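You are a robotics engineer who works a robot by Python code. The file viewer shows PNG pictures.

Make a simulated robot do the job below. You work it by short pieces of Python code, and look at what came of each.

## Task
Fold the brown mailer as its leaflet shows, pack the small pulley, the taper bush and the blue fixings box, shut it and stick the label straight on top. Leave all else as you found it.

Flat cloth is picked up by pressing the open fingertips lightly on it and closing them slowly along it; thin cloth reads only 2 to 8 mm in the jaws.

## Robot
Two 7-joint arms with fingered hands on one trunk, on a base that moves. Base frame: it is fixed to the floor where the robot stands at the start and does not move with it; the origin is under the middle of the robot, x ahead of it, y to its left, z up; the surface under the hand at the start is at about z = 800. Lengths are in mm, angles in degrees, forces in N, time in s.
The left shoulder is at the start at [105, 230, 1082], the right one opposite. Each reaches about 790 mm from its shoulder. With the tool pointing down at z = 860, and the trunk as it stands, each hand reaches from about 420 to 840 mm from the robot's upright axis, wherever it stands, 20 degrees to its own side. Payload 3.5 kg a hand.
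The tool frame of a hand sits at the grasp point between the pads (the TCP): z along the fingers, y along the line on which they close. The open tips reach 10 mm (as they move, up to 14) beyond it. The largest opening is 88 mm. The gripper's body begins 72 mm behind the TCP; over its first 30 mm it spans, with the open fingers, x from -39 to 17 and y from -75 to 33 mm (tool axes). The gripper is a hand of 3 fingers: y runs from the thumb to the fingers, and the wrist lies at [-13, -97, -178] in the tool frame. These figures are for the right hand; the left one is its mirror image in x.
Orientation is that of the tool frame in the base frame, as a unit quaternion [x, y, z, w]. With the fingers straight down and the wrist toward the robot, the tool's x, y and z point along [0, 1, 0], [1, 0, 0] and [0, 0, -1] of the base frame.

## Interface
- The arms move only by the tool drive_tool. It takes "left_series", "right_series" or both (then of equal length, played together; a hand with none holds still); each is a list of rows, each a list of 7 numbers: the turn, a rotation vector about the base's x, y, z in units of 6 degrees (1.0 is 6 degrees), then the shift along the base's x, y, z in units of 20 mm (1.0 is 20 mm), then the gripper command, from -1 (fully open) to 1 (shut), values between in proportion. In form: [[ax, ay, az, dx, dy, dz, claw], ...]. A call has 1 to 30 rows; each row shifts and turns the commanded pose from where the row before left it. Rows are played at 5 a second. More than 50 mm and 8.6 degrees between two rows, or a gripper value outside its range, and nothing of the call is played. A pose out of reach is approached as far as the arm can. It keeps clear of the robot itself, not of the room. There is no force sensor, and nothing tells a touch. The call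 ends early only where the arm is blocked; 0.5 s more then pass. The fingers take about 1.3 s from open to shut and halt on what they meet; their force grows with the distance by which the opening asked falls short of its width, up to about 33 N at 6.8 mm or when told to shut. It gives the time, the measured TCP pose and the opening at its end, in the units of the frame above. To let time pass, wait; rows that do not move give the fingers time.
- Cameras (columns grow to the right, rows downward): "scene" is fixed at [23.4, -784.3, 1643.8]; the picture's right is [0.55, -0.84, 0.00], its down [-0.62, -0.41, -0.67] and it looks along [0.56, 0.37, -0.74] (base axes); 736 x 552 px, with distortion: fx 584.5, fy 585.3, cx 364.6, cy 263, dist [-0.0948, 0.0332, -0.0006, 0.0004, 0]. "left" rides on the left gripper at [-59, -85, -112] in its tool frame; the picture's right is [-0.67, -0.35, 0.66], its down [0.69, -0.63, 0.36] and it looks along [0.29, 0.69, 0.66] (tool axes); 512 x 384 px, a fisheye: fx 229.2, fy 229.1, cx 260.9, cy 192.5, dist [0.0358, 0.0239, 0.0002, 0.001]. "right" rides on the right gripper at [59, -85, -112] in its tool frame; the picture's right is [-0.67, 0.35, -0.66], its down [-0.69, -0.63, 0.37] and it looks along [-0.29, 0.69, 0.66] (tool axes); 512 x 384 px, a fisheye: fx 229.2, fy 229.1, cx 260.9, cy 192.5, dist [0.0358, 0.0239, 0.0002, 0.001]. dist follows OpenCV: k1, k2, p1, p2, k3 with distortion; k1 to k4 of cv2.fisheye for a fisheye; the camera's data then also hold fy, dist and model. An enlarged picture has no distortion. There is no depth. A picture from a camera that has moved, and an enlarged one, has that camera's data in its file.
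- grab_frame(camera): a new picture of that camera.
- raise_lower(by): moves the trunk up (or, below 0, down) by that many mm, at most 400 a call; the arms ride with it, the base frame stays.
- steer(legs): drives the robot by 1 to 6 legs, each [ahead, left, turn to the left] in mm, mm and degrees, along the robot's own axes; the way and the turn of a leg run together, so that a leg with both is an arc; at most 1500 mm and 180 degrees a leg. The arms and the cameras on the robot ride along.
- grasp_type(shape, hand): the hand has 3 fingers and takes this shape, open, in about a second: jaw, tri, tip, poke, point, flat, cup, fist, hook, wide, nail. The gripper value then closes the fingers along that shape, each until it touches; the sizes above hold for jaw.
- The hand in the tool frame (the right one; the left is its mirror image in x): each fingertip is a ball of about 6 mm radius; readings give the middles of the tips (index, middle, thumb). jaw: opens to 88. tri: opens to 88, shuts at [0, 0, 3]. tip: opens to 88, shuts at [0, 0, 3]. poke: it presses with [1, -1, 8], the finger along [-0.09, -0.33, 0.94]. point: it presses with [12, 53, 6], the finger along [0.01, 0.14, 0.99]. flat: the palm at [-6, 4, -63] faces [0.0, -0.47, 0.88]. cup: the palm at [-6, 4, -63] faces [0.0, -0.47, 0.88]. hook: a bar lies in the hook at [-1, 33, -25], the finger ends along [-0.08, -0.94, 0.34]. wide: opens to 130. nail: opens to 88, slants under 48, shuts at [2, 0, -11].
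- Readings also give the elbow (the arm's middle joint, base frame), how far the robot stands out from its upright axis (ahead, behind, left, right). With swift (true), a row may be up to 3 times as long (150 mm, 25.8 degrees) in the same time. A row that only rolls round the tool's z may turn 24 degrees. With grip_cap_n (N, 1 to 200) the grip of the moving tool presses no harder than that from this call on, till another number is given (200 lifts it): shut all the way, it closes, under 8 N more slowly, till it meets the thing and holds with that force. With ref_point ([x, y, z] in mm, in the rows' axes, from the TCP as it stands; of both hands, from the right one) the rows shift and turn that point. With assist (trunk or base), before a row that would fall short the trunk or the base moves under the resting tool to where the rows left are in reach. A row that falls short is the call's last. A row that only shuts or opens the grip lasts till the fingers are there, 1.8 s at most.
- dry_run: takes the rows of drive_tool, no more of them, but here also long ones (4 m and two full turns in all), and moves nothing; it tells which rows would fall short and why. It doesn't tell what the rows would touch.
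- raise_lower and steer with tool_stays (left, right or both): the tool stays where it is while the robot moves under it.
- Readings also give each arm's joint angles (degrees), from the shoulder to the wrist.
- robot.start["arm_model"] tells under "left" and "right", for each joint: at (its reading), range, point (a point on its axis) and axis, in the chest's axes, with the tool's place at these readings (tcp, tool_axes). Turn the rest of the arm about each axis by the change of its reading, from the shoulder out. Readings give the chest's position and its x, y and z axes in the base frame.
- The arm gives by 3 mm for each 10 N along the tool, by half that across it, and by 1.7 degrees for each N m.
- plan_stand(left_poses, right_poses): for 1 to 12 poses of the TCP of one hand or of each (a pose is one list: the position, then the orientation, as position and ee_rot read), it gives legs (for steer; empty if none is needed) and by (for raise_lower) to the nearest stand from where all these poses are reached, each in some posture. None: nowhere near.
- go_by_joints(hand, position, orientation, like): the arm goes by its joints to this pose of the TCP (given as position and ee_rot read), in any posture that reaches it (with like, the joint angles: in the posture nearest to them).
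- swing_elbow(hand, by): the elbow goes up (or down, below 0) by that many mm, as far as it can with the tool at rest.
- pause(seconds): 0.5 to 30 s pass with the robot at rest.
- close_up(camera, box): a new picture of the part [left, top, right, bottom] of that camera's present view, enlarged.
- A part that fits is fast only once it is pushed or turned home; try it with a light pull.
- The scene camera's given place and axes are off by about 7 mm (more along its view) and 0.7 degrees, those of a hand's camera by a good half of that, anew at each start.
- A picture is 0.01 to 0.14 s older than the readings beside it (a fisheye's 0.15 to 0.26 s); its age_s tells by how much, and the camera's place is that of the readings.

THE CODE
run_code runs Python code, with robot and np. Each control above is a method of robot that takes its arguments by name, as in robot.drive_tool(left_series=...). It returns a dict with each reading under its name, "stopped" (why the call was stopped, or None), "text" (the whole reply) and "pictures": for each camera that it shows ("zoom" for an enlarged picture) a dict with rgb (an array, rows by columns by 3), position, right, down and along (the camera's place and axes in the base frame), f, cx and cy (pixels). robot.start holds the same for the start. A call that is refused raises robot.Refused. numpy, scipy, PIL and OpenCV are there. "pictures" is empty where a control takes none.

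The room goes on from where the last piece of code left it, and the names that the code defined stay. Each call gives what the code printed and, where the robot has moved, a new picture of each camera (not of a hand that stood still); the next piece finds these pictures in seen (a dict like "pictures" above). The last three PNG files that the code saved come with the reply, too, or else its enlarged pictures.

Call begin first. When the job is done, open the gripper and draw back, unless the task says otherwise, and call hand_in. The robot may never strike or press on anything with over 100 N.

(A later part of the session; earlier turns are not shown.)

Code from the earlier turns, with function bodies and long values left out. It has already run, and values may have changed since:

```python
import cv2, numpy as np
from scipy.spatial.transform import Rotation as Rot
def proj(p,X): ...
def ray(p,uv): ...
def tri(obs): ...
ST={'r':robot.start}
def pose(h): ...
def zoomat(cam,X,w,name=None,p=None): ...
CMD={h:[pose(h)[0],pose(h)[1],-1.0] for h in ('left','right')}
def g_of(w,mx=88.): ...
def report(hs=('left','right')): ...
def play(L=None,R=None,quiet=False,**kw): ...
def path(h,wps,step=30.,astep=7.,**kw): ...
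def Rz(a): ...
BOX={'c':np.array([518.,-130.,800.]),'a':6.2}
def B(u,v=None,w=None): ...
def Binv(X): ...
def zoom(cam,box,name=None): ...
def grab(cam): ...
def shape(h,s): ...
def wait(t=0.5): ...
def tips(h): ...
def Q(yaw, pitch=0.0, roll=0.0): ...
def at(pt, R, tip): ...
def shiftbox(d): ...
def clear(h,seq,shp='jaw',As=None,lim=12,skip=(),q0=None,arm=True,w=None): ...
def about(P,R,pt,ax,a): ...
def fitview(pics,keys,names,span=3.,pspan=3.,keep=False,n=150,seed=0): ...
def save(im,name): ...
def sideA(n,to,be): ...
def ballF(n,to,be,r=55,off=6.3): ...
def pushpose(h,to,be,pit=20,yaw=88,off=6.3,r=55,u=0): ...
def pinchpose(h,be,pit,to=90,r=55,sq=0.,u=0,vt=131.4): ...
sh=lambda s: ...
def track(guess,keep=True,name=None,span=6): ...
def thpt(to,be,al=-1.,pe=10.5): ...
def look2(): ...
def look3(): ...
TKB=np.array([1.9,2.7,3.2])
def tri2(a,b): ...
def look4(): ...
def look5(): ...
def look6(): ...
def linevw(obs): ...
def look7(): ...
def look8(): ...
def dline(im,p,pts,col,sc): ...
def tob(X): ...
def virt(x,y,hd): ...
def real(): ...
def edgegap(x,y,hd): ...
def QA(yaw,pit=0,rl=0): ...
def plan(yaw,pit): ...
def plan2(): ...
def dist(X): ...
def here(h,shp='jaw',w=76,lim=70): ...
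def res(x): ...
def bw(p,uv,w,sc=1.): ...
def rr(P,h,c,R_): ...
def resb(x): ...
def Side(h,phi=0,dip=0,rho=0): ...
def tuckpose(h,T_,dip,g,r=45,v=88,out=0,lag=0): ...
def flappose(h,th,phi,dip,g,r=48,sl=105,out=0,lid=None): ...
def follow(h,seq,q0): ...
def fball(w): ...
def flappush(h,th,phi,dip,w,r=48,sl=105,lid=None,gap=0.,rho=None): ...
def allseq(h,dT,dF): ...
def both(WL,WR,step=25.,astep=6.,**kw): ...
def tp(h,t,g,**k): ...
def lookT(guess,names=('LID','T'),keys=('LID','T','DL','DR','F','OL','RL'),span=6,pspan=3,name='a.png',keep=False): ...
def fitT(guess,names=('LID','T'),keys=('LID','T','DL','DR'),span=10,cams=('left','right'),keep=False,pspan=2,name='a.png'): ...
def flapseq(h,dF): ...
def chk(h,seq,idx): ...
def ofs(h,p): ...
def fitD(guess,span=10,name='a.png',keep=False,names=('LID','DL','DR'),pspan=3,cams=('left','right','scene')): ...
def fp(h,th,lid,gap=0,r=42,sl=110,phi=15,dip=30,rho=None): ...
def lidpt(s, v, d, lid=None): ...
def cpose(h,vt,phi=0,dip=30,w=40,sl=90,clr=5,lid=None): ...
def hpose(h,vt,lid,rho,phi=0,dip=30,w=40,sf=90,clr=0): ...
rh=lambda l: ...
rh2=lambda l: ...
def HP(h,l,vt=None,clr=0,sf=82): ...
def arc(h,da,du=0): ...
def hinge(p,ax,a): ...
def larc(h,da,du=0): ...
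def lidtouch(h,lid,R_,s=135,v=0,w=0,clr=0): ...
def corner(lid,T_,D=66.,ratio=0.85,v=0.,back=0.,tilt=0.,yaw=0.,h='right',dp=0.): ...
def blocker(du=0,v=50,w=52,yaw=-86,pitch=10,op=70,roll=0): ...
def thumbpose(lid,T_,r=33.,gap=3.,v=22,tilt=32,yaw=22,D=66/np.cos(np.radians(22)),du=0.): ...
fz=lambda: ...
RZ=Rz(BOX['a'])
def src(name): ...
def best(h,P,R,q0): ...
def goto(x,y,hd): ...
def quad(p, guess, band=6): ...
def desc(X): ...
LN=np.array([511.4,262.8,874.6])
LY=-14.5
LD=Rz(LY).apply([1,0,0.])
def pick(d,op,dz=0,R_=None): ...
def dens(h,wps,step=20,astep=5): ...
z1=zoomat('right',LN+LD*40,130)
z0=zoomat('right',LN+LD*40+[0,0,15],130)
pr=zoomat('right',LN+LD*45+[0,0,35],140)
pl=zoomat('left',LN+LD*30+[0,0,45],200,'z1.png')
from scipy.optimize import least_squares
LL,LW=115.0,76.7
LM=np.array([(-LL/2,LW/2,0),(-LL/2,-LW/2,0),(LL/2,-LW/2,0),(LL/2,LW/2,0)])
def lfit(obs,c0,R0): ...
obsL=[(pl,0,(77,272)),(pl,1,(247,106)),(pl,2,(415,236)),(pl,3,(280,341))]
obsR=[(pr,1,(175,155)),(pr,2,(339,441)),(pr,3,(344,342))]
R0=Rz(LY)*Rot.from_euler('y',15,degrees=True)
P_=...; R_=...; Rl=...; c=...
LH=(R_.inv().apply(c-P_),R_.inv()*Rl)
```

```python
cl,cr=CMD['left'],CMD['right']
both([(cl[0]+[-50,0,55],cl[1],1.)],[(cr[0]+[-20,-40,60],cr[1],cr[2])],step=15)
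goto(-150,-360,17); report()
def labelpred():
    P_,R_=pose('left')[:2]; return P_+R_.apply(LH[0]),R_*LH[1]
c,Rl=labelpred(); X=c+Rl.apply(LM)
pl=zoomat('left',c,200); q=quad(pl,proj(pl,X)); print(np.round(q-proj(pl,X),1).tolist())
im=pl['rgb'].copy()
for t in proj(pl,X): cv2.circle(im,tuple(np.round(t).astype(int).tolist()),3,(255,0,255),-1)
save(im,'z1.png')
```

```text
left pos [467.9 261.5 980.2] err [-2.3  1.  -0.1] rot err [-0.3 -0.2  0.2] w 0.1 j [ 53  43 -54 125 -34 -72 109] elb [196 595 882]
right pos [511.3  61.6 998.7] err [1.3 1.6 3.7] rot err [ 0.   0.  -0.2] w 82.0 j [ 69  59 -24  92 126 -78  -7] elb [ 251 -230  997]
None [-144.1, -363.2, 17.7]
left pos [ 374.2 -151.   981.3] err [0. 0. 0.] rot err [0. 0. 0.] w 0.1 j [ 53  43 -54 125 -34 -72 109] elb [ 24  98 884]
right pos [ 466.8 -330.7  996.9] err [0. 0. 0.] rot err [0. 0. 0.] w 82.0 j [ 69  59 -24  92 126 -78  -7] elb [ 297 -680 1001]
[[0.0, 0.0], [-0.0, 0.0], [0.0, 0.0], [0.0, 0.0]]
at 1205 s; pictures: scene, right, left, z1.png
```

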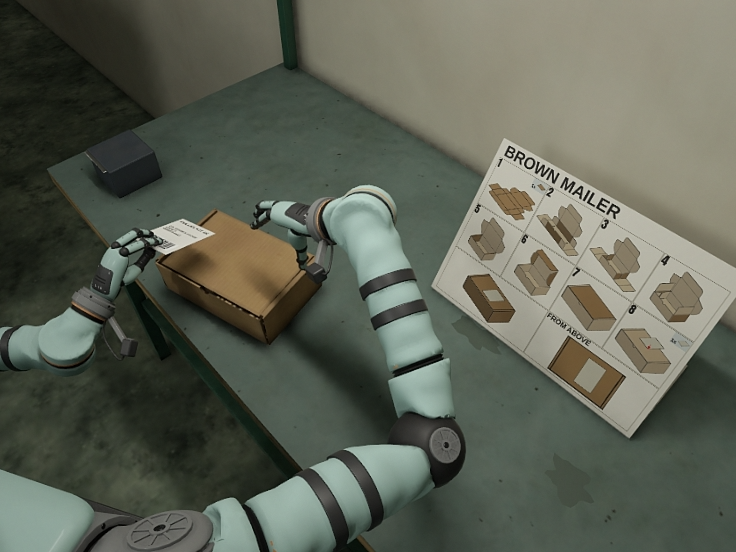

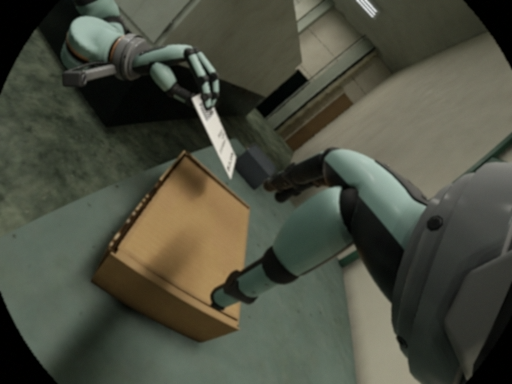

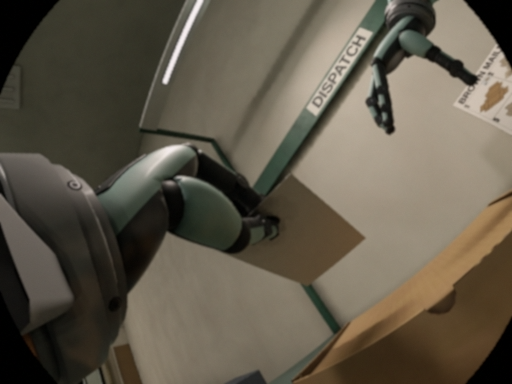

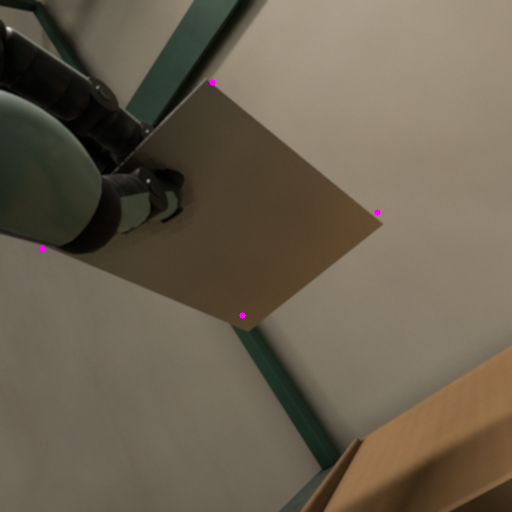

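```python
prb=grab('right'); BOXb={'c':BOX['c'].copy(),'a':BOX['a']}
A,ims=fitview([prb],['LID','OL','RL','OR','RR','F'],['LID'],span=1.5,pspan=8,keep=False); save(cv2.resize(ims[0],(1024,768)),'a.png')
LH=(np.array([0,-4.0,41.]),Rot.from_euler('x',3,degrees=True)*LH[1]); print(np.round(LH[0]+LH[1].apply(LM),1).tolist())
def lidtop(u): return lidpt(80.56-u,0,-1.25)[2]
def place(beta,dz=0,du=0,dv=0,dyaw=0,g=1.):
    # label with its far edge at the target, dz above the lid, nose down by beta
    Rl=RZ*Rz(dyaw)*Rot.from_euler('y',beta,degrees=True); far=B(np.array([0.2+LL/2+du,-19.5+dv,lidtop(57.7)+dz]))
    c=far-Rl.apply([LL/2,0,0]); R_=Rl*LH[1].inv(); return (c-R_.apply(LH[0]),R_,g)
print(lidtop(57.7),lidtop(-57))
for beta in (22,19,16):
    p_=place(beta); print(beta,np.round(Binv(p_[0]),1),'pitch',round(np.degrees(np.arccos(-p_[1].apply([0,0,1])[2])),1)); clear('left',[p_],lim=15)
```

```text
view fit: shift [0.6 0.7 0.2] turn 0.51 {'LID': 91.9} score 533
[[37.8, 4.8, -16.2], [-38.9, 3.5, -15.7], [-37.8, -12.8, 98.2], [38.9, -11.5, 97.7]]
80.08925637913126 77.08676040821823
22 [-34.5 -19.2 115.3] pitch 76.2
left 1 rows; ik err 0.2 q [ 59  24 -61  98 -46 -70 119] | thumb/F 12.4@0
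19 [-36.2 -19.2 110.4] pitch 79.2
left 1 rows; ik err 0.0 q [ 58  24 -62  96 -51 -70 123] | thumb/F 5.1@0, thumb/LID 10.2@0, thumb/T 10.2@0
16 [-37.6 -19.2 105.5] pitch 82.2
left 1 rows; ik err 0.0 q [ 57  23 -62  93 -57 -71 128] | thumb/F -2.2@0, thumb/LID 3.7@0, thumb/T 3.7@0, camera/table 12.8@0
at 1207 s; pictures: a.png
```

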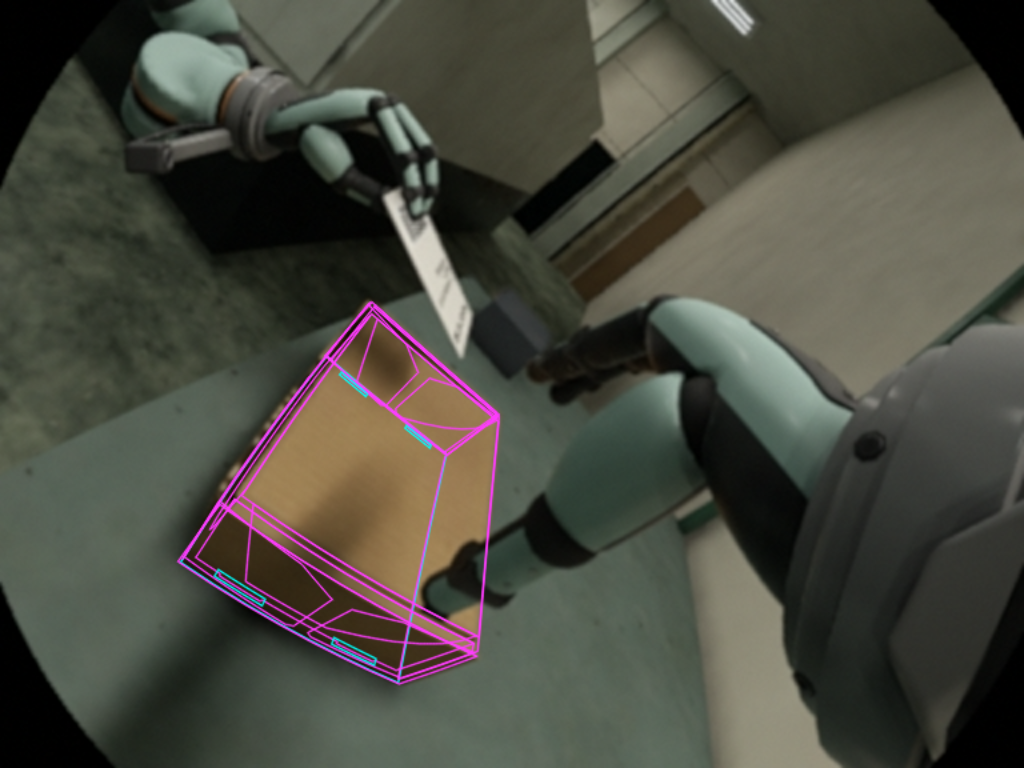

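```python
shiftbox([0.6,0.7,0.4]); RZ=Rz(BOX['a'])
shape('right','poke'); RPK=Q(70,18)
tR=(B(np.array([85,-70,135.])),RPK,CMD['right'][2])
sqL=dens('left',[place(22,50),place(22,14)]); chk('left',sqL,[0,len(sqL)-1]); clear('left',sqL,lim=20)
chk('right',dens('right',[tR]),[0,-1])
both([place(22,50),place(22,14)],[(tR[0]+[0,0,30],tR[1],tR[2]),tR],step=15)
pr=zoomat('right',B(0,-10,90),290); ps=zoomat('scene',B(0,-10,90),170)
c,Rl=labelpred(); X=c+Rl.apply(LM)
def dots(p,X,name=None):
    im=p['rgb'].copy()
    for t in proj(p,X): cv2.circle(im,tuple(np.round(t).astype(int).tolist()),2,(255,0,255),-1)
    if name: save(im,name)
    return im
LIDC=lambda: B(np.array([lidpt(s_,v_,-1.25) for s_,v_ in ((154.9,111),(154.9,-111),(0,-111),(0,111))]))
dots(pr,np.vstack([X,LIDC()]),'z1.png'); dots(ps,np.vstack([X,LIDC()]),'z2.png')
print(np.round(proj(pr,X)).tolist(),np.round(proj(ps,X)).tolist())
```

```text
left 0.0 20 [[53, 42, -54, 124, -34, -72, 109], [60, 25, -60, 99, -43, -70, 117]] [[27, 97, 882], [82, 17, 864]] min elbow z 864
left 9 rows; ik err 0.0 q [ 60  25 -60  99 -43 -70 117] | 
right 0.0 38 [[68, 58, -24, 92, 126, -78, -8], [78, 43, -32, 67, 106, -70, -9]] [[296, -680, 998], [320, -592, 993]] min elbow z 992
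left pos [ 448.3 -224.8  930.5] err [ 1.9 -0.9  0.8] rot err [ 0.   0.1 -0.2] w 0.1 j [ 60  25 -60 101 -42 -70 116] elb [ 80  15 865]
right pos [ 570.9 -271.7  936.5] err [4.  0.5 1.1] rot err [-0.1 -0.   0. ] w 0.0 j [ 78  44 -32  67 106 -70  -9] elb [ 322 -594  995]
[[269.0, 280.0], [194.0, 313.0], [346.0, 448.0], [356.0, 393.0]] [[219.0, 240.0], [370.0, 315.0], [553.0, 223.0], [410.0, 157.0]]
at 1215 s; pictures: scene, right, left, z1.png, z2.png
```

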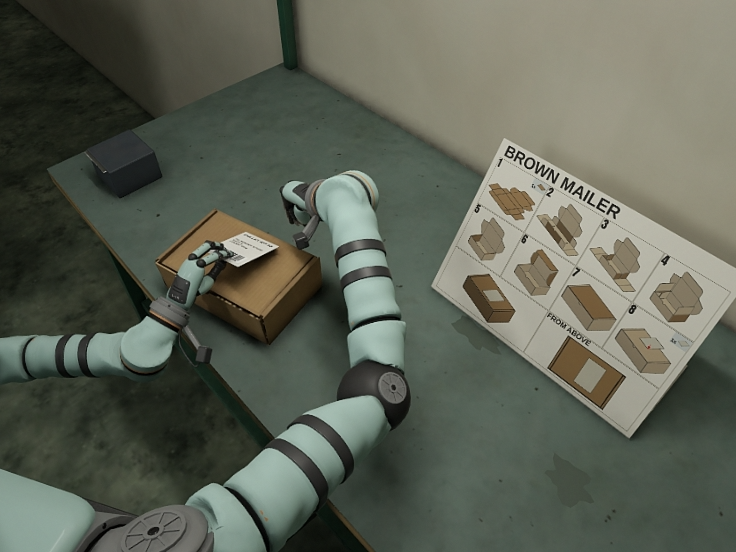

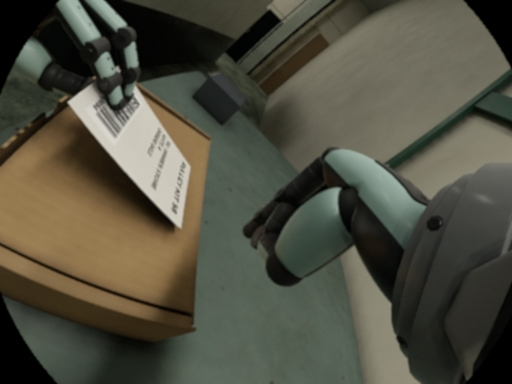

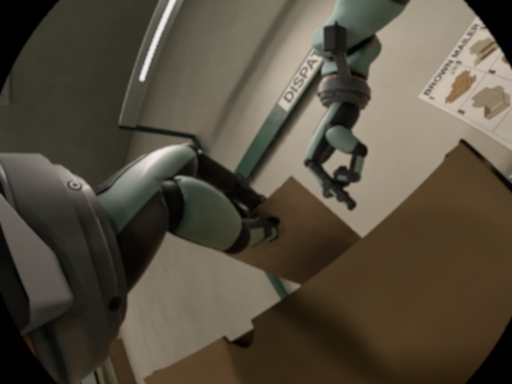

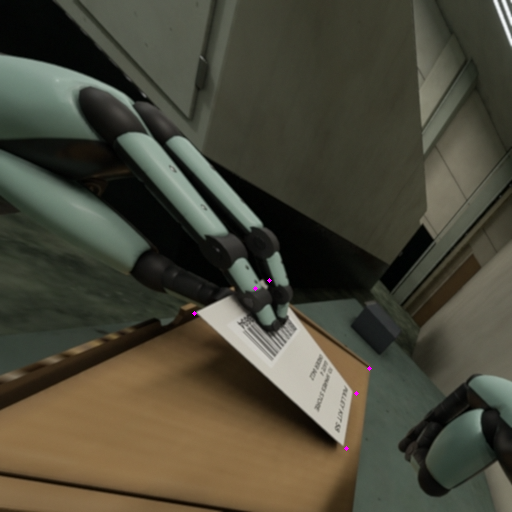

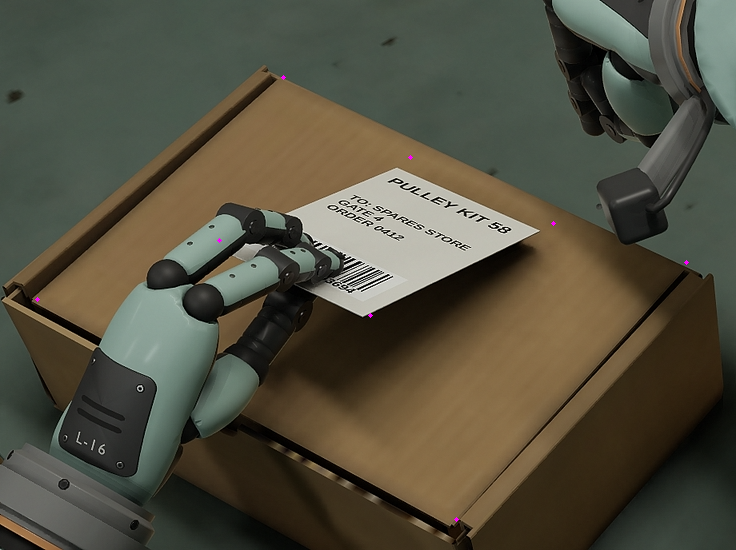

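```python
def crops(p,pts,r=30,sc=4,gain=1.5):
    out=[]; im=cv2.copyMakeBorder(np.clip(p['rgb']*gain,0,255).astype(np.uint8),r,r,r,r,cv2.BORDER_CONSTANT)
    for u,v in np.round(pts).astype(int):
        c=cv2.resize(im[v:v+2*r,u:u+2*r],None,fx=sc,fy=sc,interpolation=cv2.INTER_CUBIC)
        m=int((r+.5)*sc); cv2.line(c,(m-6,m),(m+6,m),(255,0,255),1); cv2.line(c,(m,m-6),(m,m+6),(255,0,255),1); cv2.putText(c,'%d,%d'%(u,v),(3,14),0,0.5,(0,255,255),1); out.append(c)
    return np.hstack(out)
pr2=zoom('right',[40,60,240,260])
print(np.round(proj(pr2,np.vstack([X,LIDC()]))).tolist())
save(np.vstack([crops(ps,[(31,299),(453,521),(681,264),(276,77)]),crops(ps,[(232,252),(362,316),(539,230),(398,167)])]),'a.png')
dots(pr2,np.vstack([X,LIDC()]),'z1.png')
src('fitview')
```

```text
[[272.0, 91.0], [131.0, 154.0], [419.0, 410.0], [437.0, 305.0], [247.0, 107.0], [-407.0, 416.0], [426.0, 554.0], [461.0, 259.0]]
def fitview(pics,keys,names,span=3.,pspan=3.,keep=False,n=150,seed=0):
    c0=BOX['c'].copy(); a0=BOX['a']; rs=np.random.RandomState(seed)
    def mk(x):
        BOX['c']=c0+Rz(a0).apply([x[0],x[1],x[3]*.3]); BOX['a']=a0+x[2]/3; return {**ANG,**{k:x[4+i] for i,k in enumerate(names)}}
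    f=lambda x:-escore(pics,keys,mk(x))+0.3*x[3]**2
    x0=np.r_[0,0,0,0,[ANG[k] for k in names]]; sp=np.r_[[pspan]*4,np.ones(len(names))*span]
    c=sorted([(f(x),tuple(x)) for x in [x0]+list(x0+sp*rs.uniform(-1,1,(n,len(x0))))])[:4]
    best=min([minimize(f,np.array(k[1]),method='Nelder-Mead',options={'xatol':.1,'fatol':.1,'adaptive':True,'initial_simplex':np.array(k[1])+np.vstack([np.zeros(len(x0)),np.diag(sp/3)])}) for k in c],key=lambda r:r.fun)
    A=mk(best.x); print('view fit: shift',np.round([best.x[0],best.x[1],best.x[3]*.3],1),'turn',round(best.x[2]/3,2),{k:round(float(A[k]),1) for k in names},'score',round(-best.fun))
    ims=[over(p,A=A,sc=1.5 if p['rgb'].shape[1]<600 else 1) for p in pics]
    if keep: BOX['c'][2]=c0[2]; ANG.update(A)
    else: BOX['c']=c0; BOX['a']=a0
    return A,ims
at 1215 s; pictures: a.png, z1.png
```

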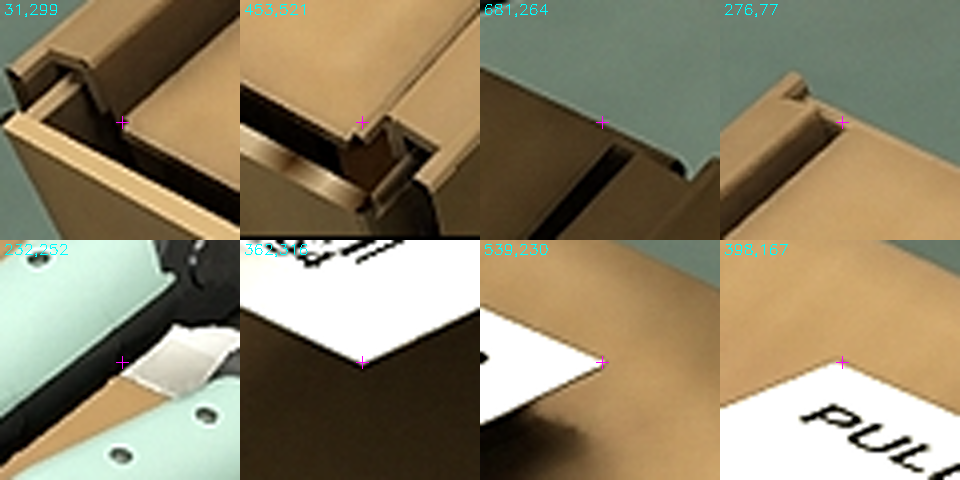

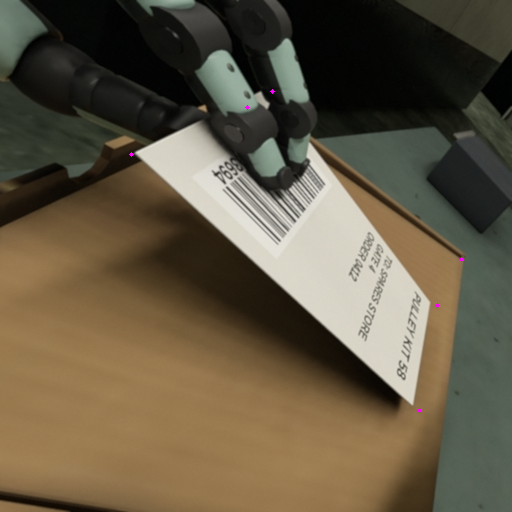

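```python
def regscene(ps,uvs):
    def model(x):
        M=np.array([lidpt(s_,v_,-1.25) for s_,v_ in ((154.9+x[4],111+x[3]),(154.9+x[4],-111-x[3]),(1.0-x[4],-111-x[3]),(1.0-x[4],111+x[3]))])
        return B(Rz(x[2]).apply(M)+[x[0],x[1],0])
    s=least_squares(lambda x:(proj(ps,model(x))-np.array(uvs)).ravel(),np.zeros(5)); x=s.x; print('scene reg',np.round(x,2),np.round(s.fun,1))
    # camera moved so that the box sits at its model place
    Rr=Rz(-x[2]); p2=dict(ps); p2['position']=B(Rr.apply(Binv(np.array(ps['position']))-[x[0],x[1],0]))
    for k in ('right','down','along'): p2[k]=Rr.apply(np.array(ps[k]))
    return p2
ps2=regscene(ps,[(31.5,299),(451,525),(688,268),(276.5,78.5)])
qr=quad(pr2,[(262,93),(135,153),(413,404),(430,302)]); print(np.round(qr,1).tolist())
obsS=[(ps2,1,(362,316.3)),(ps2,2,(539.5,230.3)),(ps2,3,(398,166.5))]; obsR=[(pr2,1,qr[1]),(pr2,2,qr[2]),(pr2,3,qr[3])]
def bdesc(c,Rl):
    Xb=Binv(c+Rl.apply(LM)); print(np.round(Xb,1).tolist(),'far mid',np.round((Xb[2]+Xb[3])/2,1)); desc(Xb); return Xb
for o in (obsS+obsR,obsR):
    c_,Rl_,e=lfit(o,c,Rl); print(e); Xb=bdesc(c_,Rl_)
for i in range(3): X_,e=tri([(obsS[i][0],obsS[i][2]),(obsR[i][0],obsR[i][2])]); print(np.round(Binv(X_),1),e)
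print('predicted'); bdesc(c,Rl)
```

```text
scene reg [-1.87  0.24 -0.41  1.74  0.46] [-1.2 -0.   1.9  0.6 -2.4  0.2  1.7 -0.9]
[[268.0, 88.30000305175781], [133.3000030517578, 151.8000030517578], [412.3999938964844, 406.6000061035156], [429.79998779296875, 301.20001220703125]]
[0.2 0.8 0.3 0.2 0.6 0.2]
[[-48.7, 19.2, 138.2], [-47.2, -57.5, 138.3], [57.8, -55.5, 91.4], [56.3, 21.2, 91.3]] far mid [ 57.1 -17.1  91.4]
centre [  4.6 -18.2 114.8] near mid [-47.9 -19.2 138.2] len 115.0 wid 76.7 yaw 1.12 1.16 slope -24.0 roll -0.1
[0. 0. 0.]
[[-48.6, 17.3, 140.1], [-46.6, -59.3, 139.5], [57.8, -56.3, 91.4], [55.8, 20.4, 92.0]] far mid [ 56.8 -17.9  91.7]
centre [  4.6 -19.5 115.7] near mid [-47.6 -21.  139.8] len 115.0 wid 76.7 yaw 1.69 1.5 slope -24.7 roll 0.4
[-47.2 -57.6 138.3] [0.2 0.2]
[ 60.2 -52.4  87.6] [0.6 0.6]
[55.7 20.1 92.2] [0.1 0.1]
predicted
[[-46.9, 17.9, 138.0], [-47.1, -58.8, 138.0], [59.4, -59.1, 94.6], [59.6, 17.6, 94.7]] far mid [ 59.5 -20.7  94.7]
centre [  6.3 -20.6 116.3] near mid [-47.  -20.4 138. ] len 115.0 wid 76.7 yaw -0.16 -0.17 slope -22.1 roll 0.0
at 1215 s; pictures: none, as the robot has not moved
```

```python
c_,Rl_,e=lfit(obsS+obsR,c,Rl)
def setLH(c_,Rl_):
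    global LH
    P_,R_,_=CMD['left']; LH=(R_.inv().apply(c_-P_),R_.inv()*Rl_)
setLH(c_,Rl_)
clear('left',[place(21,0)],lim=15)
path('left',[place(21,10,du=.5),place(21,4,du=.5)],step=3)
def meas():
    global pr2,ps
    P_,R_,_=CMD['left']; c=P_+R_.apply(LH[0]); Rl=R_*LH[1]; X=c+Rl.apply(LM)
    pr2=zoom('right',[40,60,240,260]); ps=zoom('scene',SBOX)
    p2=dict(ps); p2.update({k:ps2[k] for k in ('position','right','down','along')})
    qr=quad(pr2,proj(pr2,X),band=9); qr=quad(pr2,qr,band=4); qs=quad(p2,proj(p2,X),band=7); qs=quad(p2,qs,band=4)
    c_,Rl_,e=lfit([(p2,i,qs[i]) for i in (1,2,3)]+[(pr2,i,qr[i]) for i in (1,2,3)],c,Rl); print(e); bdesc(c_,Rl_)
    Xf=c_+Rl_.apply(LM); a=dots(pr2,Xf); b=dots(p2,Xf); save(np.hstack([a,b[:512]]),'a.png'); return c_,Rl_
u_,v_=proj(grab('scene'),B(0,-10,90))[0]; l_=u_-85; t_=v_-170*.375; SBOX=[round(l_),round(t_),round(l_+170),round(t_+127.5)]
c_,Rl_=meas(); print(np.round(ps['along'],4),np.round(ps2['along'],4))
```

```text
left 1 rows; ik err 0.0 q [ 59  24 -62  96 -51 -70 123] | thumb/F 7.8@0, thumb/LID 12.6@0, thumb/T 12.6@0
left pos [ 446.7 -223.6  918.1] err [1.1 0.9 0.6] rot err [-0.   0.  -0.2] w 0.1 j [ 59  25 -62  98 -50 -70 122] elb [ 75  19 858]
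[0.1 0.5 0.  0.1 0.4 0.1]
[[-49.4, 20.0, 126.1], [-49.5, -56.7, 125.9], [57.8, -56.7, 84.6], [57.9, 20.0, 84.8]] far mid [ 57.8 -18.3  84.7]
centre [  4.2 -18.4 105.3] near mid [-49.5 -18.4 126. ] len 115.0 wid 76.7 yaw 0.02 -0.04 slope -21.1 roll 0.2
[ 0.56  0.37 -0.74] [ 0.56  0.37 -0.74]
at 1216 s; pictures: scene, left, a.png
```

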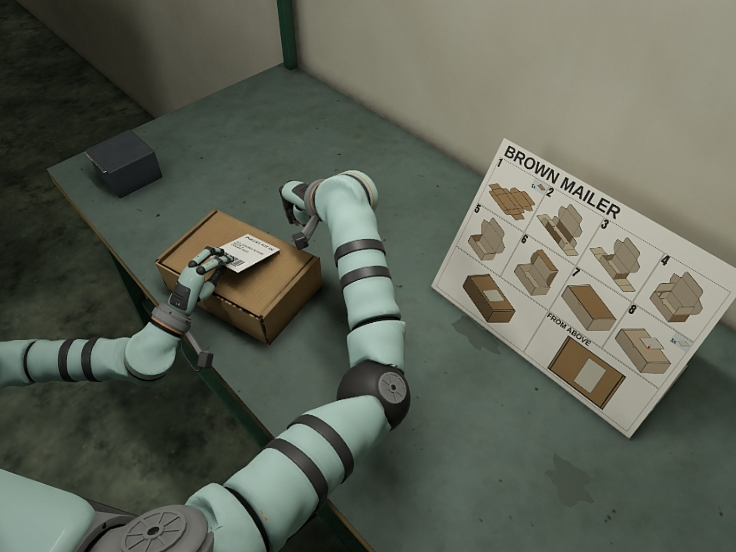

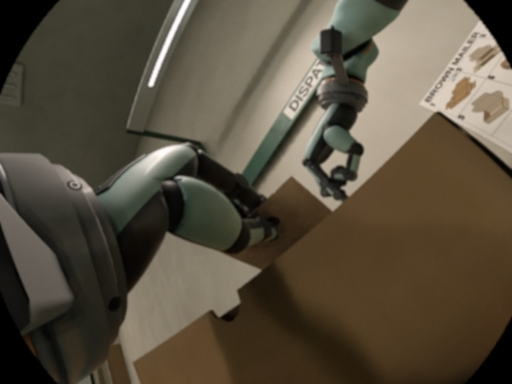

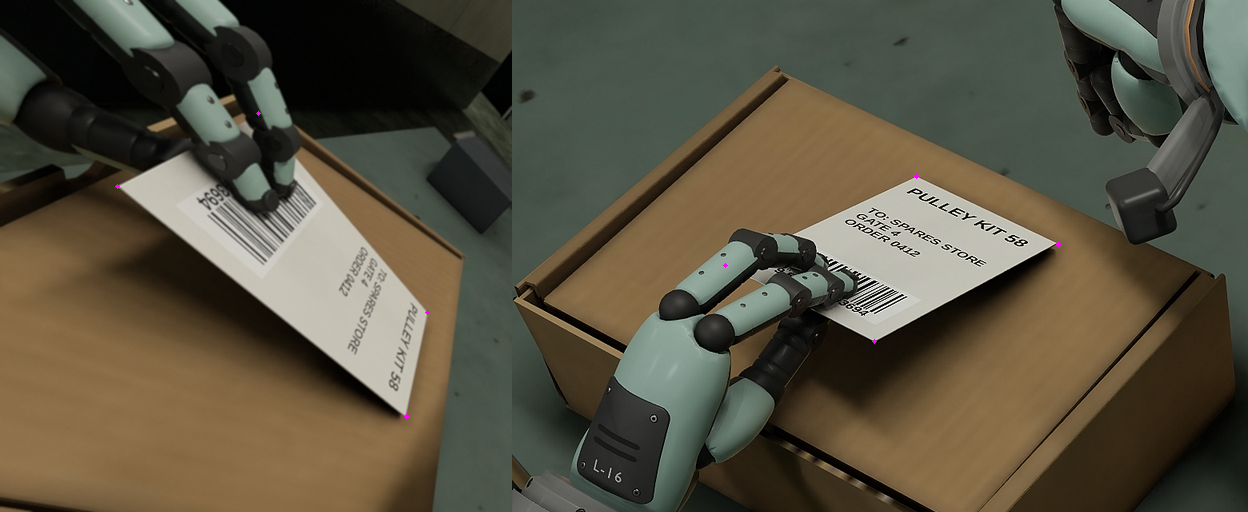

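```python
setLH(c_,Rl_)
path('left',[place(21,2,du=.3),place(20.5,-1.5,du=.3)],step=2)
c_,Rl_=meas()
PIN=np.array([0,0,3.]); P_,R_,_=CMD['left']; pin0=Binv(P_+R_.apply(PIN)); FAR=np.array([58.0,-19.5,lidtop(58)]); rad=np.linalg.norm((pin0-FAR)[[0,2]]); b0=np.degrees(np.arctan2(pin0[2]-FAR[2],FAR[0]-pin0[0])); RH0=R_
print(pin0,rad,b0)
def lay(b,dp,back=0,g=1.,dz=0):
    R_=RZ*Rot.from_euler('y',dp,degrees=True)*RZ.inv()*RH0
    pt=np.array([FAR[0]-rad*np.cos(np.radians(b))-back,pin0[1],FAR[2]+rad*np.sin(np.radians(b))+dz]); return (at(pt,R_,PIN),R_,g)
for b,dp in ((17,6),(14,12),(12,18),(10,24)):
    print(b,dp,np.round(Binv(lay(b,dp)[0])),end=' '); clear('left',[lay(b,dp)],lim=10,w=0); clear('left',[lay(b,dp,0,g_of(10))],lim=10)
```

```text
left pos [ 446.  -226.4  909.9] err [ 0.5 -0.8 -0.6] rot err [-0.1 -0.1 -0.3] w 0.1 j [ 58  24 -62  96 -52 -70 124] elb [ 75  17 854]
[0.1 0.7 0.2 0.1 0.6 0.2]
[[-50.4, 18.3, 118.5], [-49.6, -58.4, 119.0], [58.8, -57.5, 80.6], [58.0, 19.2, 80.0]] far mid [ 58.4 -19.2  80.3]
centre [  4.2 -19.6  99.5] near mid [-50.  -20.  118.8] len 115.0 wid 76.7 yaw 0.45 0.59 slope -19.5 roll -0.4
[-32.46 -20.95 109.59] 95.1437604439702 18.058803844923496
17 6 [-36. -21. 109.] left 1 rows; ik err 0.0 q [ 58  25 -60  99 -43 -68 116] | thumb/F 7.7@0
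left 1 rows; ik err 0.0 q [ 58  25 -60  99 -43 -68 116] | thumb/F 4.8@0
14 12 [-37. -21. 104.] left 1 rows; ik err 0.0 q [ 58  25 -59 102 -34 -68 109] | thumb/F 8.2@0
left 1 rows; ik err 0.0 q [ 58  25 -59 102 -34 -68 109] | thumb/F 5.6@0
12 18 [-38. -21. 101.] left 1 rows; ik err 0.0 q [ 59  25 -57 104 -23 -70 102] | 
left 1 rows; ik err 0.0 q [ 59  25 -57 104 -23 -70 102] | thumb/F 8.0@0
10 24 [-38. -21.  98.] left 1 rows; ik err 0.4 q [ 60  25 -55 106 -13 -72  97] | 
left 1 rows; ik err 0.4 q [ 60  25 -55 106 -13 -72  97] | thumbtip/LID 7.3@0
at 1217 s; pictures: scene, left, a.png
```

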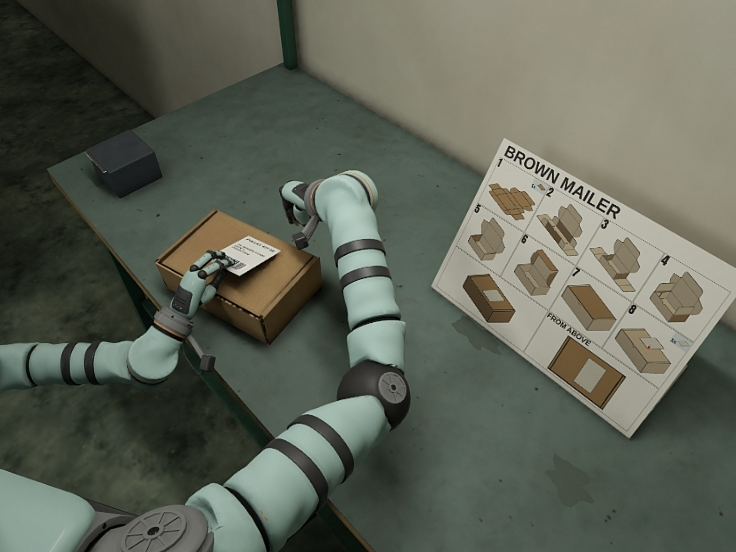

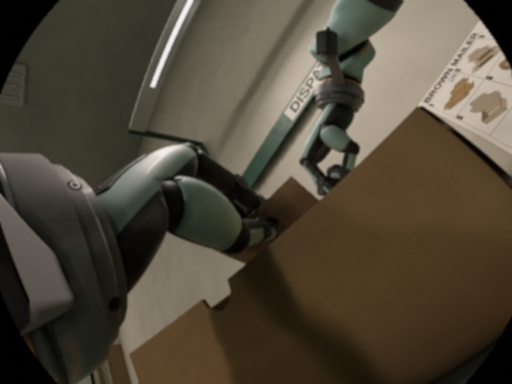

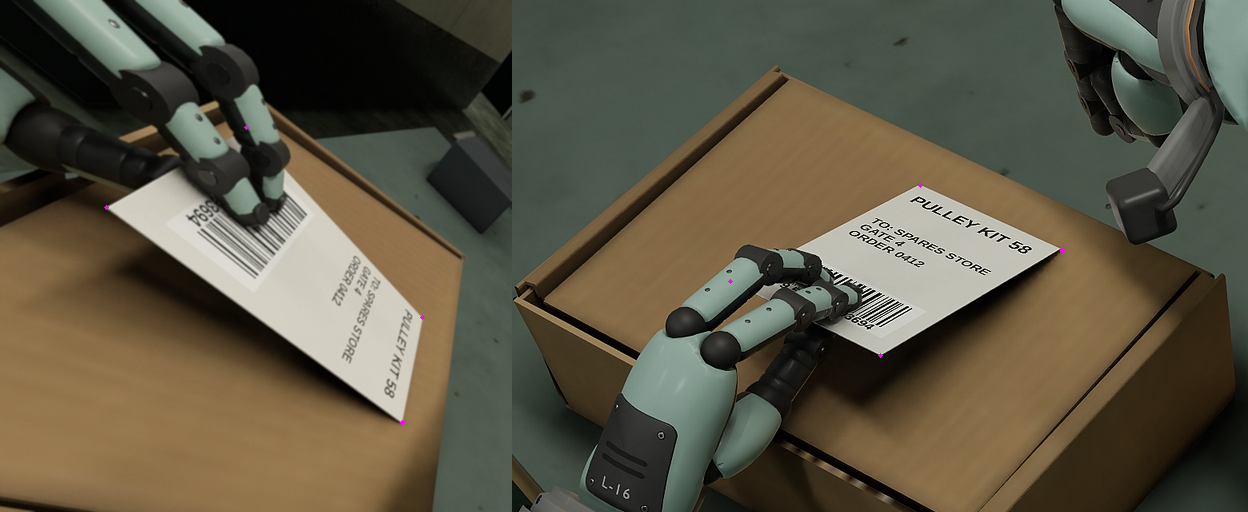

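```python
pin0[1]+=0.5
path('left',[lay(17,4),lay(15.5,8),lay(14,12)],step=2,astep=2)
P_,R_,_=CMD['left']; Rl_n=RZ*Rot.from_euler('y',15.3,degrees=True); setLH(B(FAR)-Rl_n.apply([LL/2,0,0]),Rl_n)
c_,Rl_=meas()
TG=lambda d,dz: at(FAR+np.array([-d*np.cos(np.radians(15)),0,d*np.sin(np.radians(15))+6.3+dz]),RPK,TKB)
sqR=dens('right',[(TG(9,25),RPK,CMD['right'][2]),(TG(9,0),RPK,CMD['right'][2])]); chk('right',sqR,[0,-1]); clear('right',sqR,'poke',lim=30)
print(np.round([Binv(t) for t in tips('right')],1).tolist(), np.round(pose('right')[1].inv().apply(np.array(tips('right'))-pose('right')[0]),1).tolist())
```

```text
left pos [ 443.5 -224.7  905.4] err [-0.3  0.5  0.8] rot err [-0.2 -0.2 -0.1] w 0.1 j [ 59  26 -60 103 -33 -69 110] elb [ 78  24 862]
[0.2 0.7 0.1 0.3 0.6 0.2]
[[-52.5, 19.4, 109.5], [-53.5, -57.3, 109.0], [57.8, -58.5, 79.9], [58.8, 18.2, 80.4]] far mid [ 58.3 -20.1  80.2]
centre [  2.7 -19.5  94.7] near mid [-53.  -18.9 109.2] len 115.0 wid 76.7 yaw -0.6 -0.7 slope -14.6 roll 0.4
right 0.4 58 [[78, 43, -32, 67, 106, -70, -9], [74, 40, -36, 74, 96, -62, -3]] [[320, -593, 993], [313, -582, 965]] min elbow z 965
right 7 rows; ik err 0.4 q [ 74  40 -36  74  96 -62  -3] | indextip/LID 2.3@6, index/LID 16.4@6, thumb/LID 20.5@6, thumbtip/LID 21.5@6, indextip/K 25.7@6
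[[86.9, -66.9, 134.0], [90.3, -84.9, 173.7], [79.8, -78.2, 168.4]] [[2.1, -0.6, 2.6], [-7.3, -3.3, -40.0], [4.9, -2.4, -34.1]]
at 1219 s; pictures: scene, left, a.png
```

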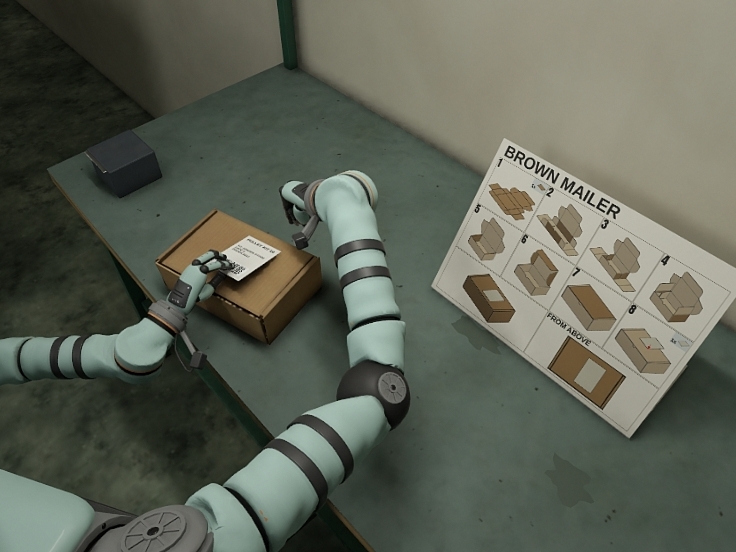

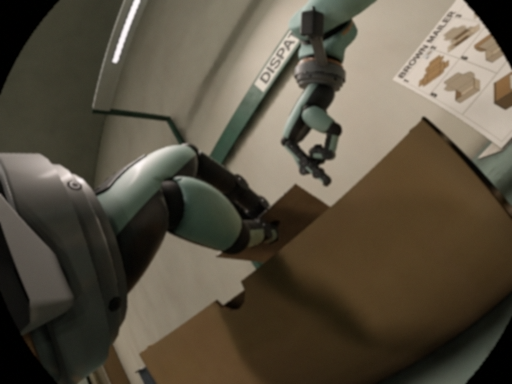

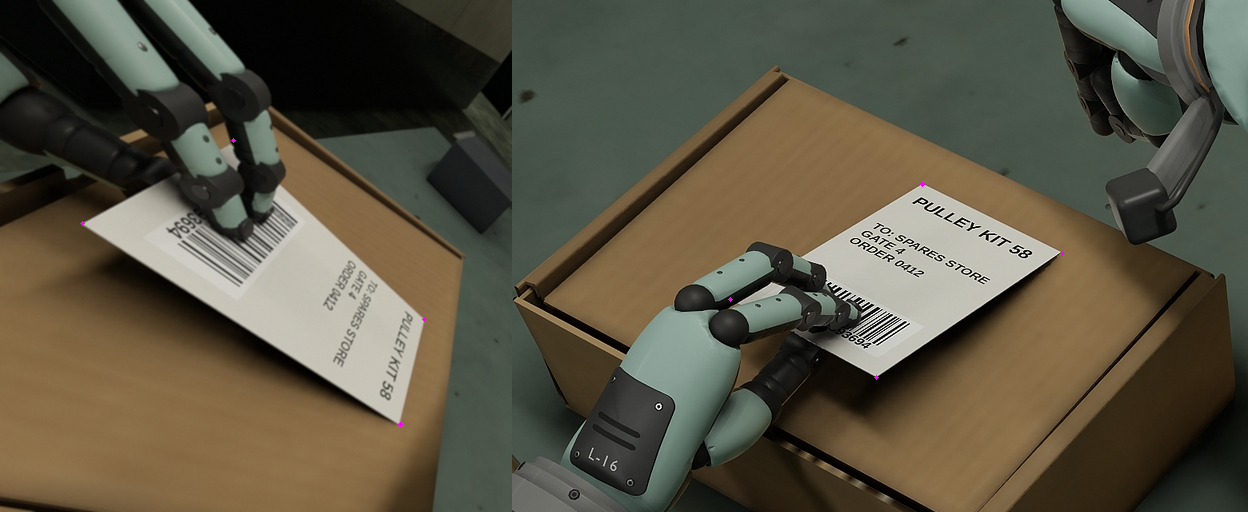

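```python
P_,R_,_=CMD['left']; Pn,Rn=about(P_,R_,[2.7,-19.5,95],[0,0,1],0.55); path('left',[(Pn,Rn,1.)],step=2)
gR=CMD['right'][2]; TK=np.array([2.1,-0.6,2.6])
TG=lambda d,dz,v=0: at(FAR+np.array([-d*np.cos(np.radians(15))+6*np.sin(np.radians(15)),v,d*np.sin(np.radians(15))+6.1+dz]),RPK,TK)
path('right',[(TG(11,22),RPK,gR)],step=15)
path('right',[(TG(11,5),RPK,gR)],step=5)
print(np.round(Binv(tips('right')[0]),1))
pz=zoom('right',[130,120,330,320],'z1.png'); ps=zoom('scene',SBOX,'z2.png')
```

```text
left pos [ 444.5 -224.9  903.2] err [ 0.7  0.6 -1.4] rot err [ 0.3 -0.1 -0.2] w 0.1 j [ 59  26 -60 103 -33 -70 109] elb [ 76  19 860]
right pos [ 532.9 -221.7  913.5] err [ 1.2  1.7 -0.6] rot err [-0.1 -0.   0. ] w 0.0 j [ 77  40 -36  74  97 -65   0] elb [ 318 -579  978]
right pos [ 532.9 -220.   896.4] err [ 1.2  3.4 -0.7] rot err [-0.1 -0.   0. ] w 0.0 j [ 75  40 -36  74  96 -63  -2] elb [ 315 -578  968]
[ 50.2 -16.1  93.3]
at 1222 s; pictures: scene, right, z1.png, z2.png
```

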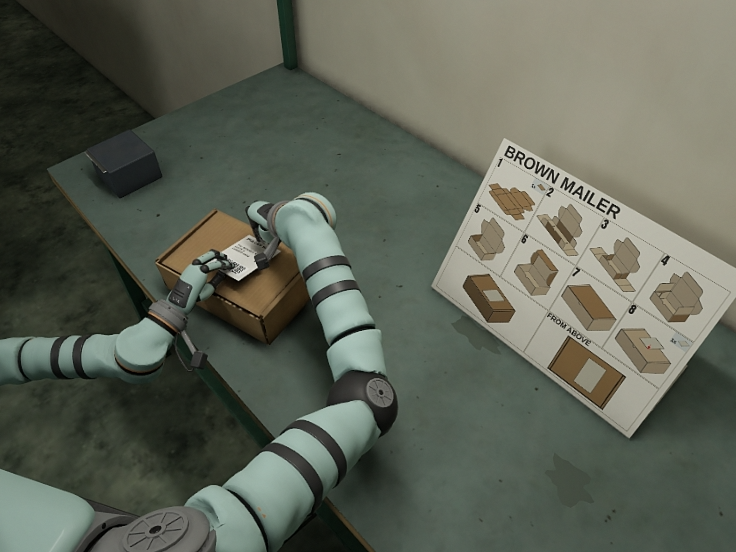

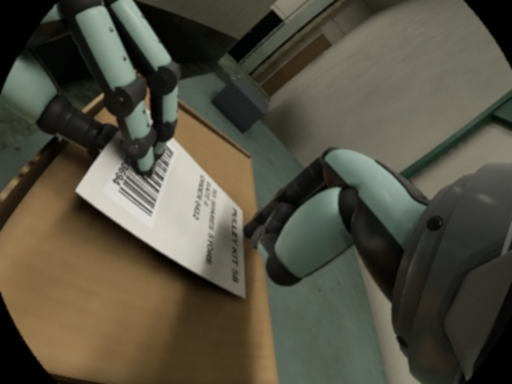

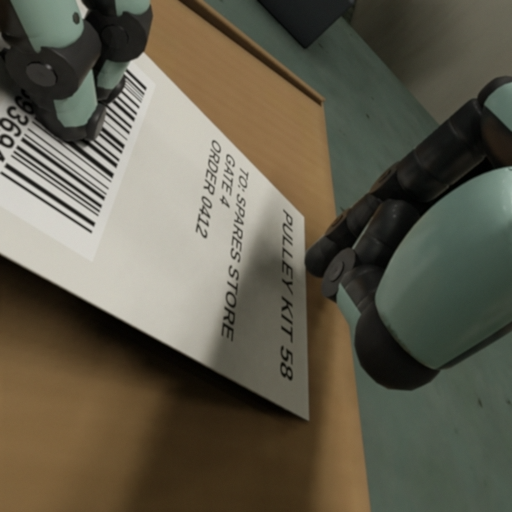

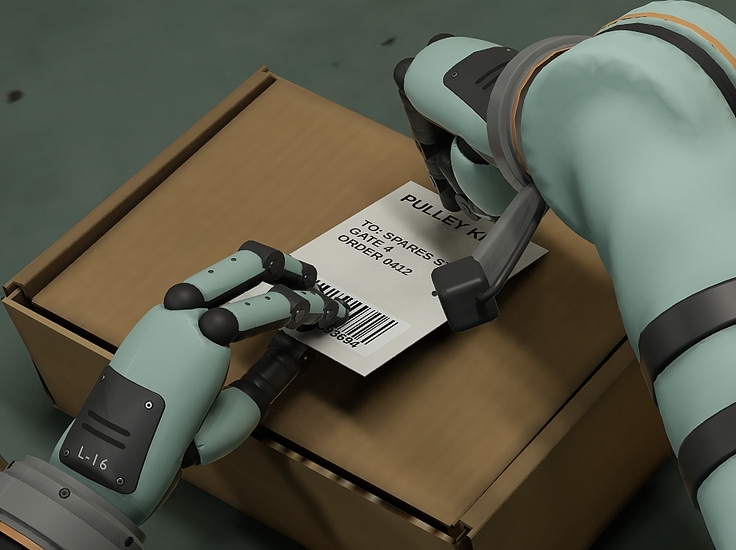

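```python
for dz in (1,-1,-2.5):
    path('right',[(TG(13,dz,-3),RPK,gR)],step=2); print(np.round(Binv(tips('right')[0]),1))
pz=zoom('right',[60,120,300,360],'z1.png'); ps=zoom('scene',SBOX,'z2.png')
```

```text
right pos [ 531.8 -225.9  893. ] err [ 2.   0.5 -0.6] rot err [-0.1 -0.2  0. ] w 0.0 j [ 74  40 -36  75  96 -63  -2] elb [ 316 -585  965]
[ 49.  -22.   89.9]
right pos [ 530.6 -224.6  892.6] err [0.8 1.8 1. ] rot err [-0.1 -0.   0. ] w 0.0 j [ 74  40 -36  75  96 -63  -2] elb [ 311 -582  965]
[ 47.8 -20.7  89.5]
right pos [ 530.9 -224.9  891.6] err [1.1 1.5 1.5] rot err [-0.1 -0.   0. ] w 0.0 j [ 74  40 -36  75  95 -63  -2] elb [ 311 -582  965]
[ 48.1 -21.   88.5]
at 1224 s; pictures: scene, right, z1.png, z2.png
```

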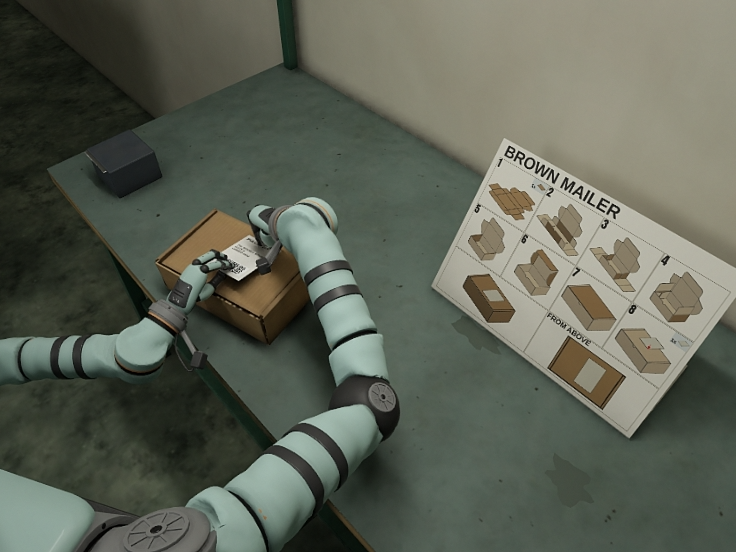

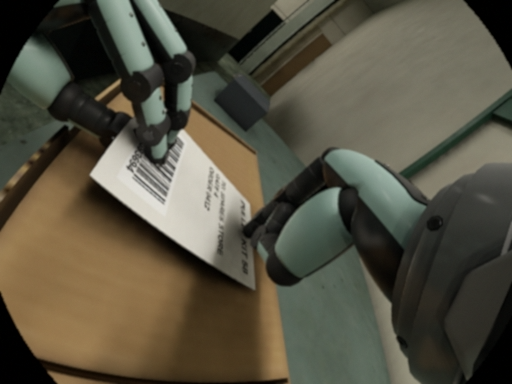

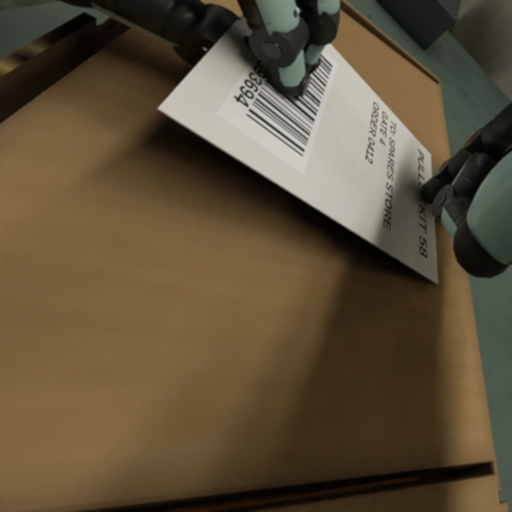

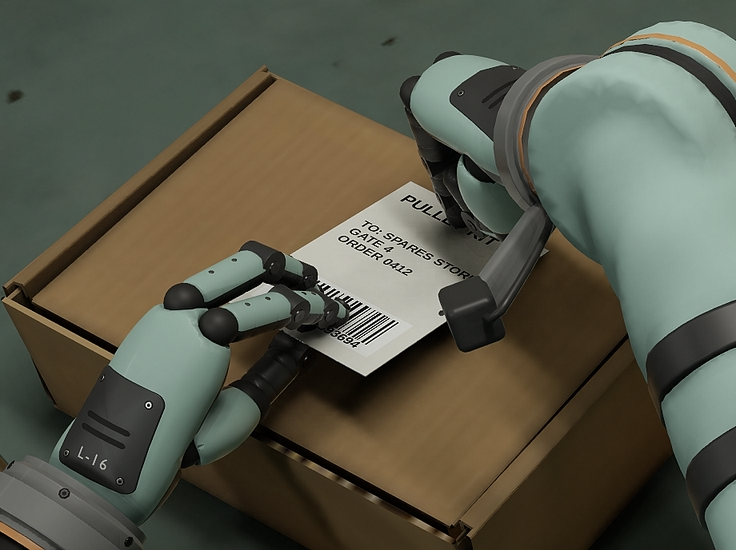

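```python
P_,R_,_=CMD['left']; g10=g_of(10)
both([(P_+[0,0,2],R_,g10)]*3,[(TG(13,-3.2,-3),RPK,gR)]*3,step=10)
z0=zoom('right',[60,120,300,360])
L=[(P_+RZ.apply([-d,0,2]),R_,g10) for d in (6,13,20,27,35,50)]
Rr=[(TG(13,dz,-3),RPK,gR) for dz in (-3.4,-3.6,-4,-4.8,-5.3,-5.5)]
play(L=L,R=Rr); print(np.round(Binv(tips('right')[0]),1))
pz=zoom('right',[60,120,300,360]); save(np.hstack([z0['rgb'],pz['rgb']]),'z1.png'); ps=zoom('scene',SBOX,'z2.png')
```

```text
left pos [ 445.1 -225.   906.5] err [ 1.3  0.5 -0.1] rot err [-0.2 -0.1 -0.2] w 11.2 j [ 59  25 -59 103 -33 -70 109] elb [ 74  19 862]
right pos [ 531.2 -225.7  890. ] err [1.4 0.7 0.6] rot err [-0.1 -0.   0. ] w 0.0 j [ 74  40 -36  75  96 -63  -2] elb [ 312 -585  964]
left pos [ 395.4 -223.9  907. ] err [1.6 2.7 0.4] rot err [-0.2 -0.1 -0.2] w 12.1 j [ 53  28 -60 114 -33 -75 106] elb [ 52  36 843]
right pos [ 532.1 -226.7  887.9] err [ 2.3 -0.3  0.8] rot err [-0.1 -0.   0. ] w 0.0 j [ 74  40 -36  75  96 -63  -2] elb [ 312 -585  964]
[ 49.3 -22.8  84.8]
at 1227 s; pictures: scene, left, z1.png, z2.png
```

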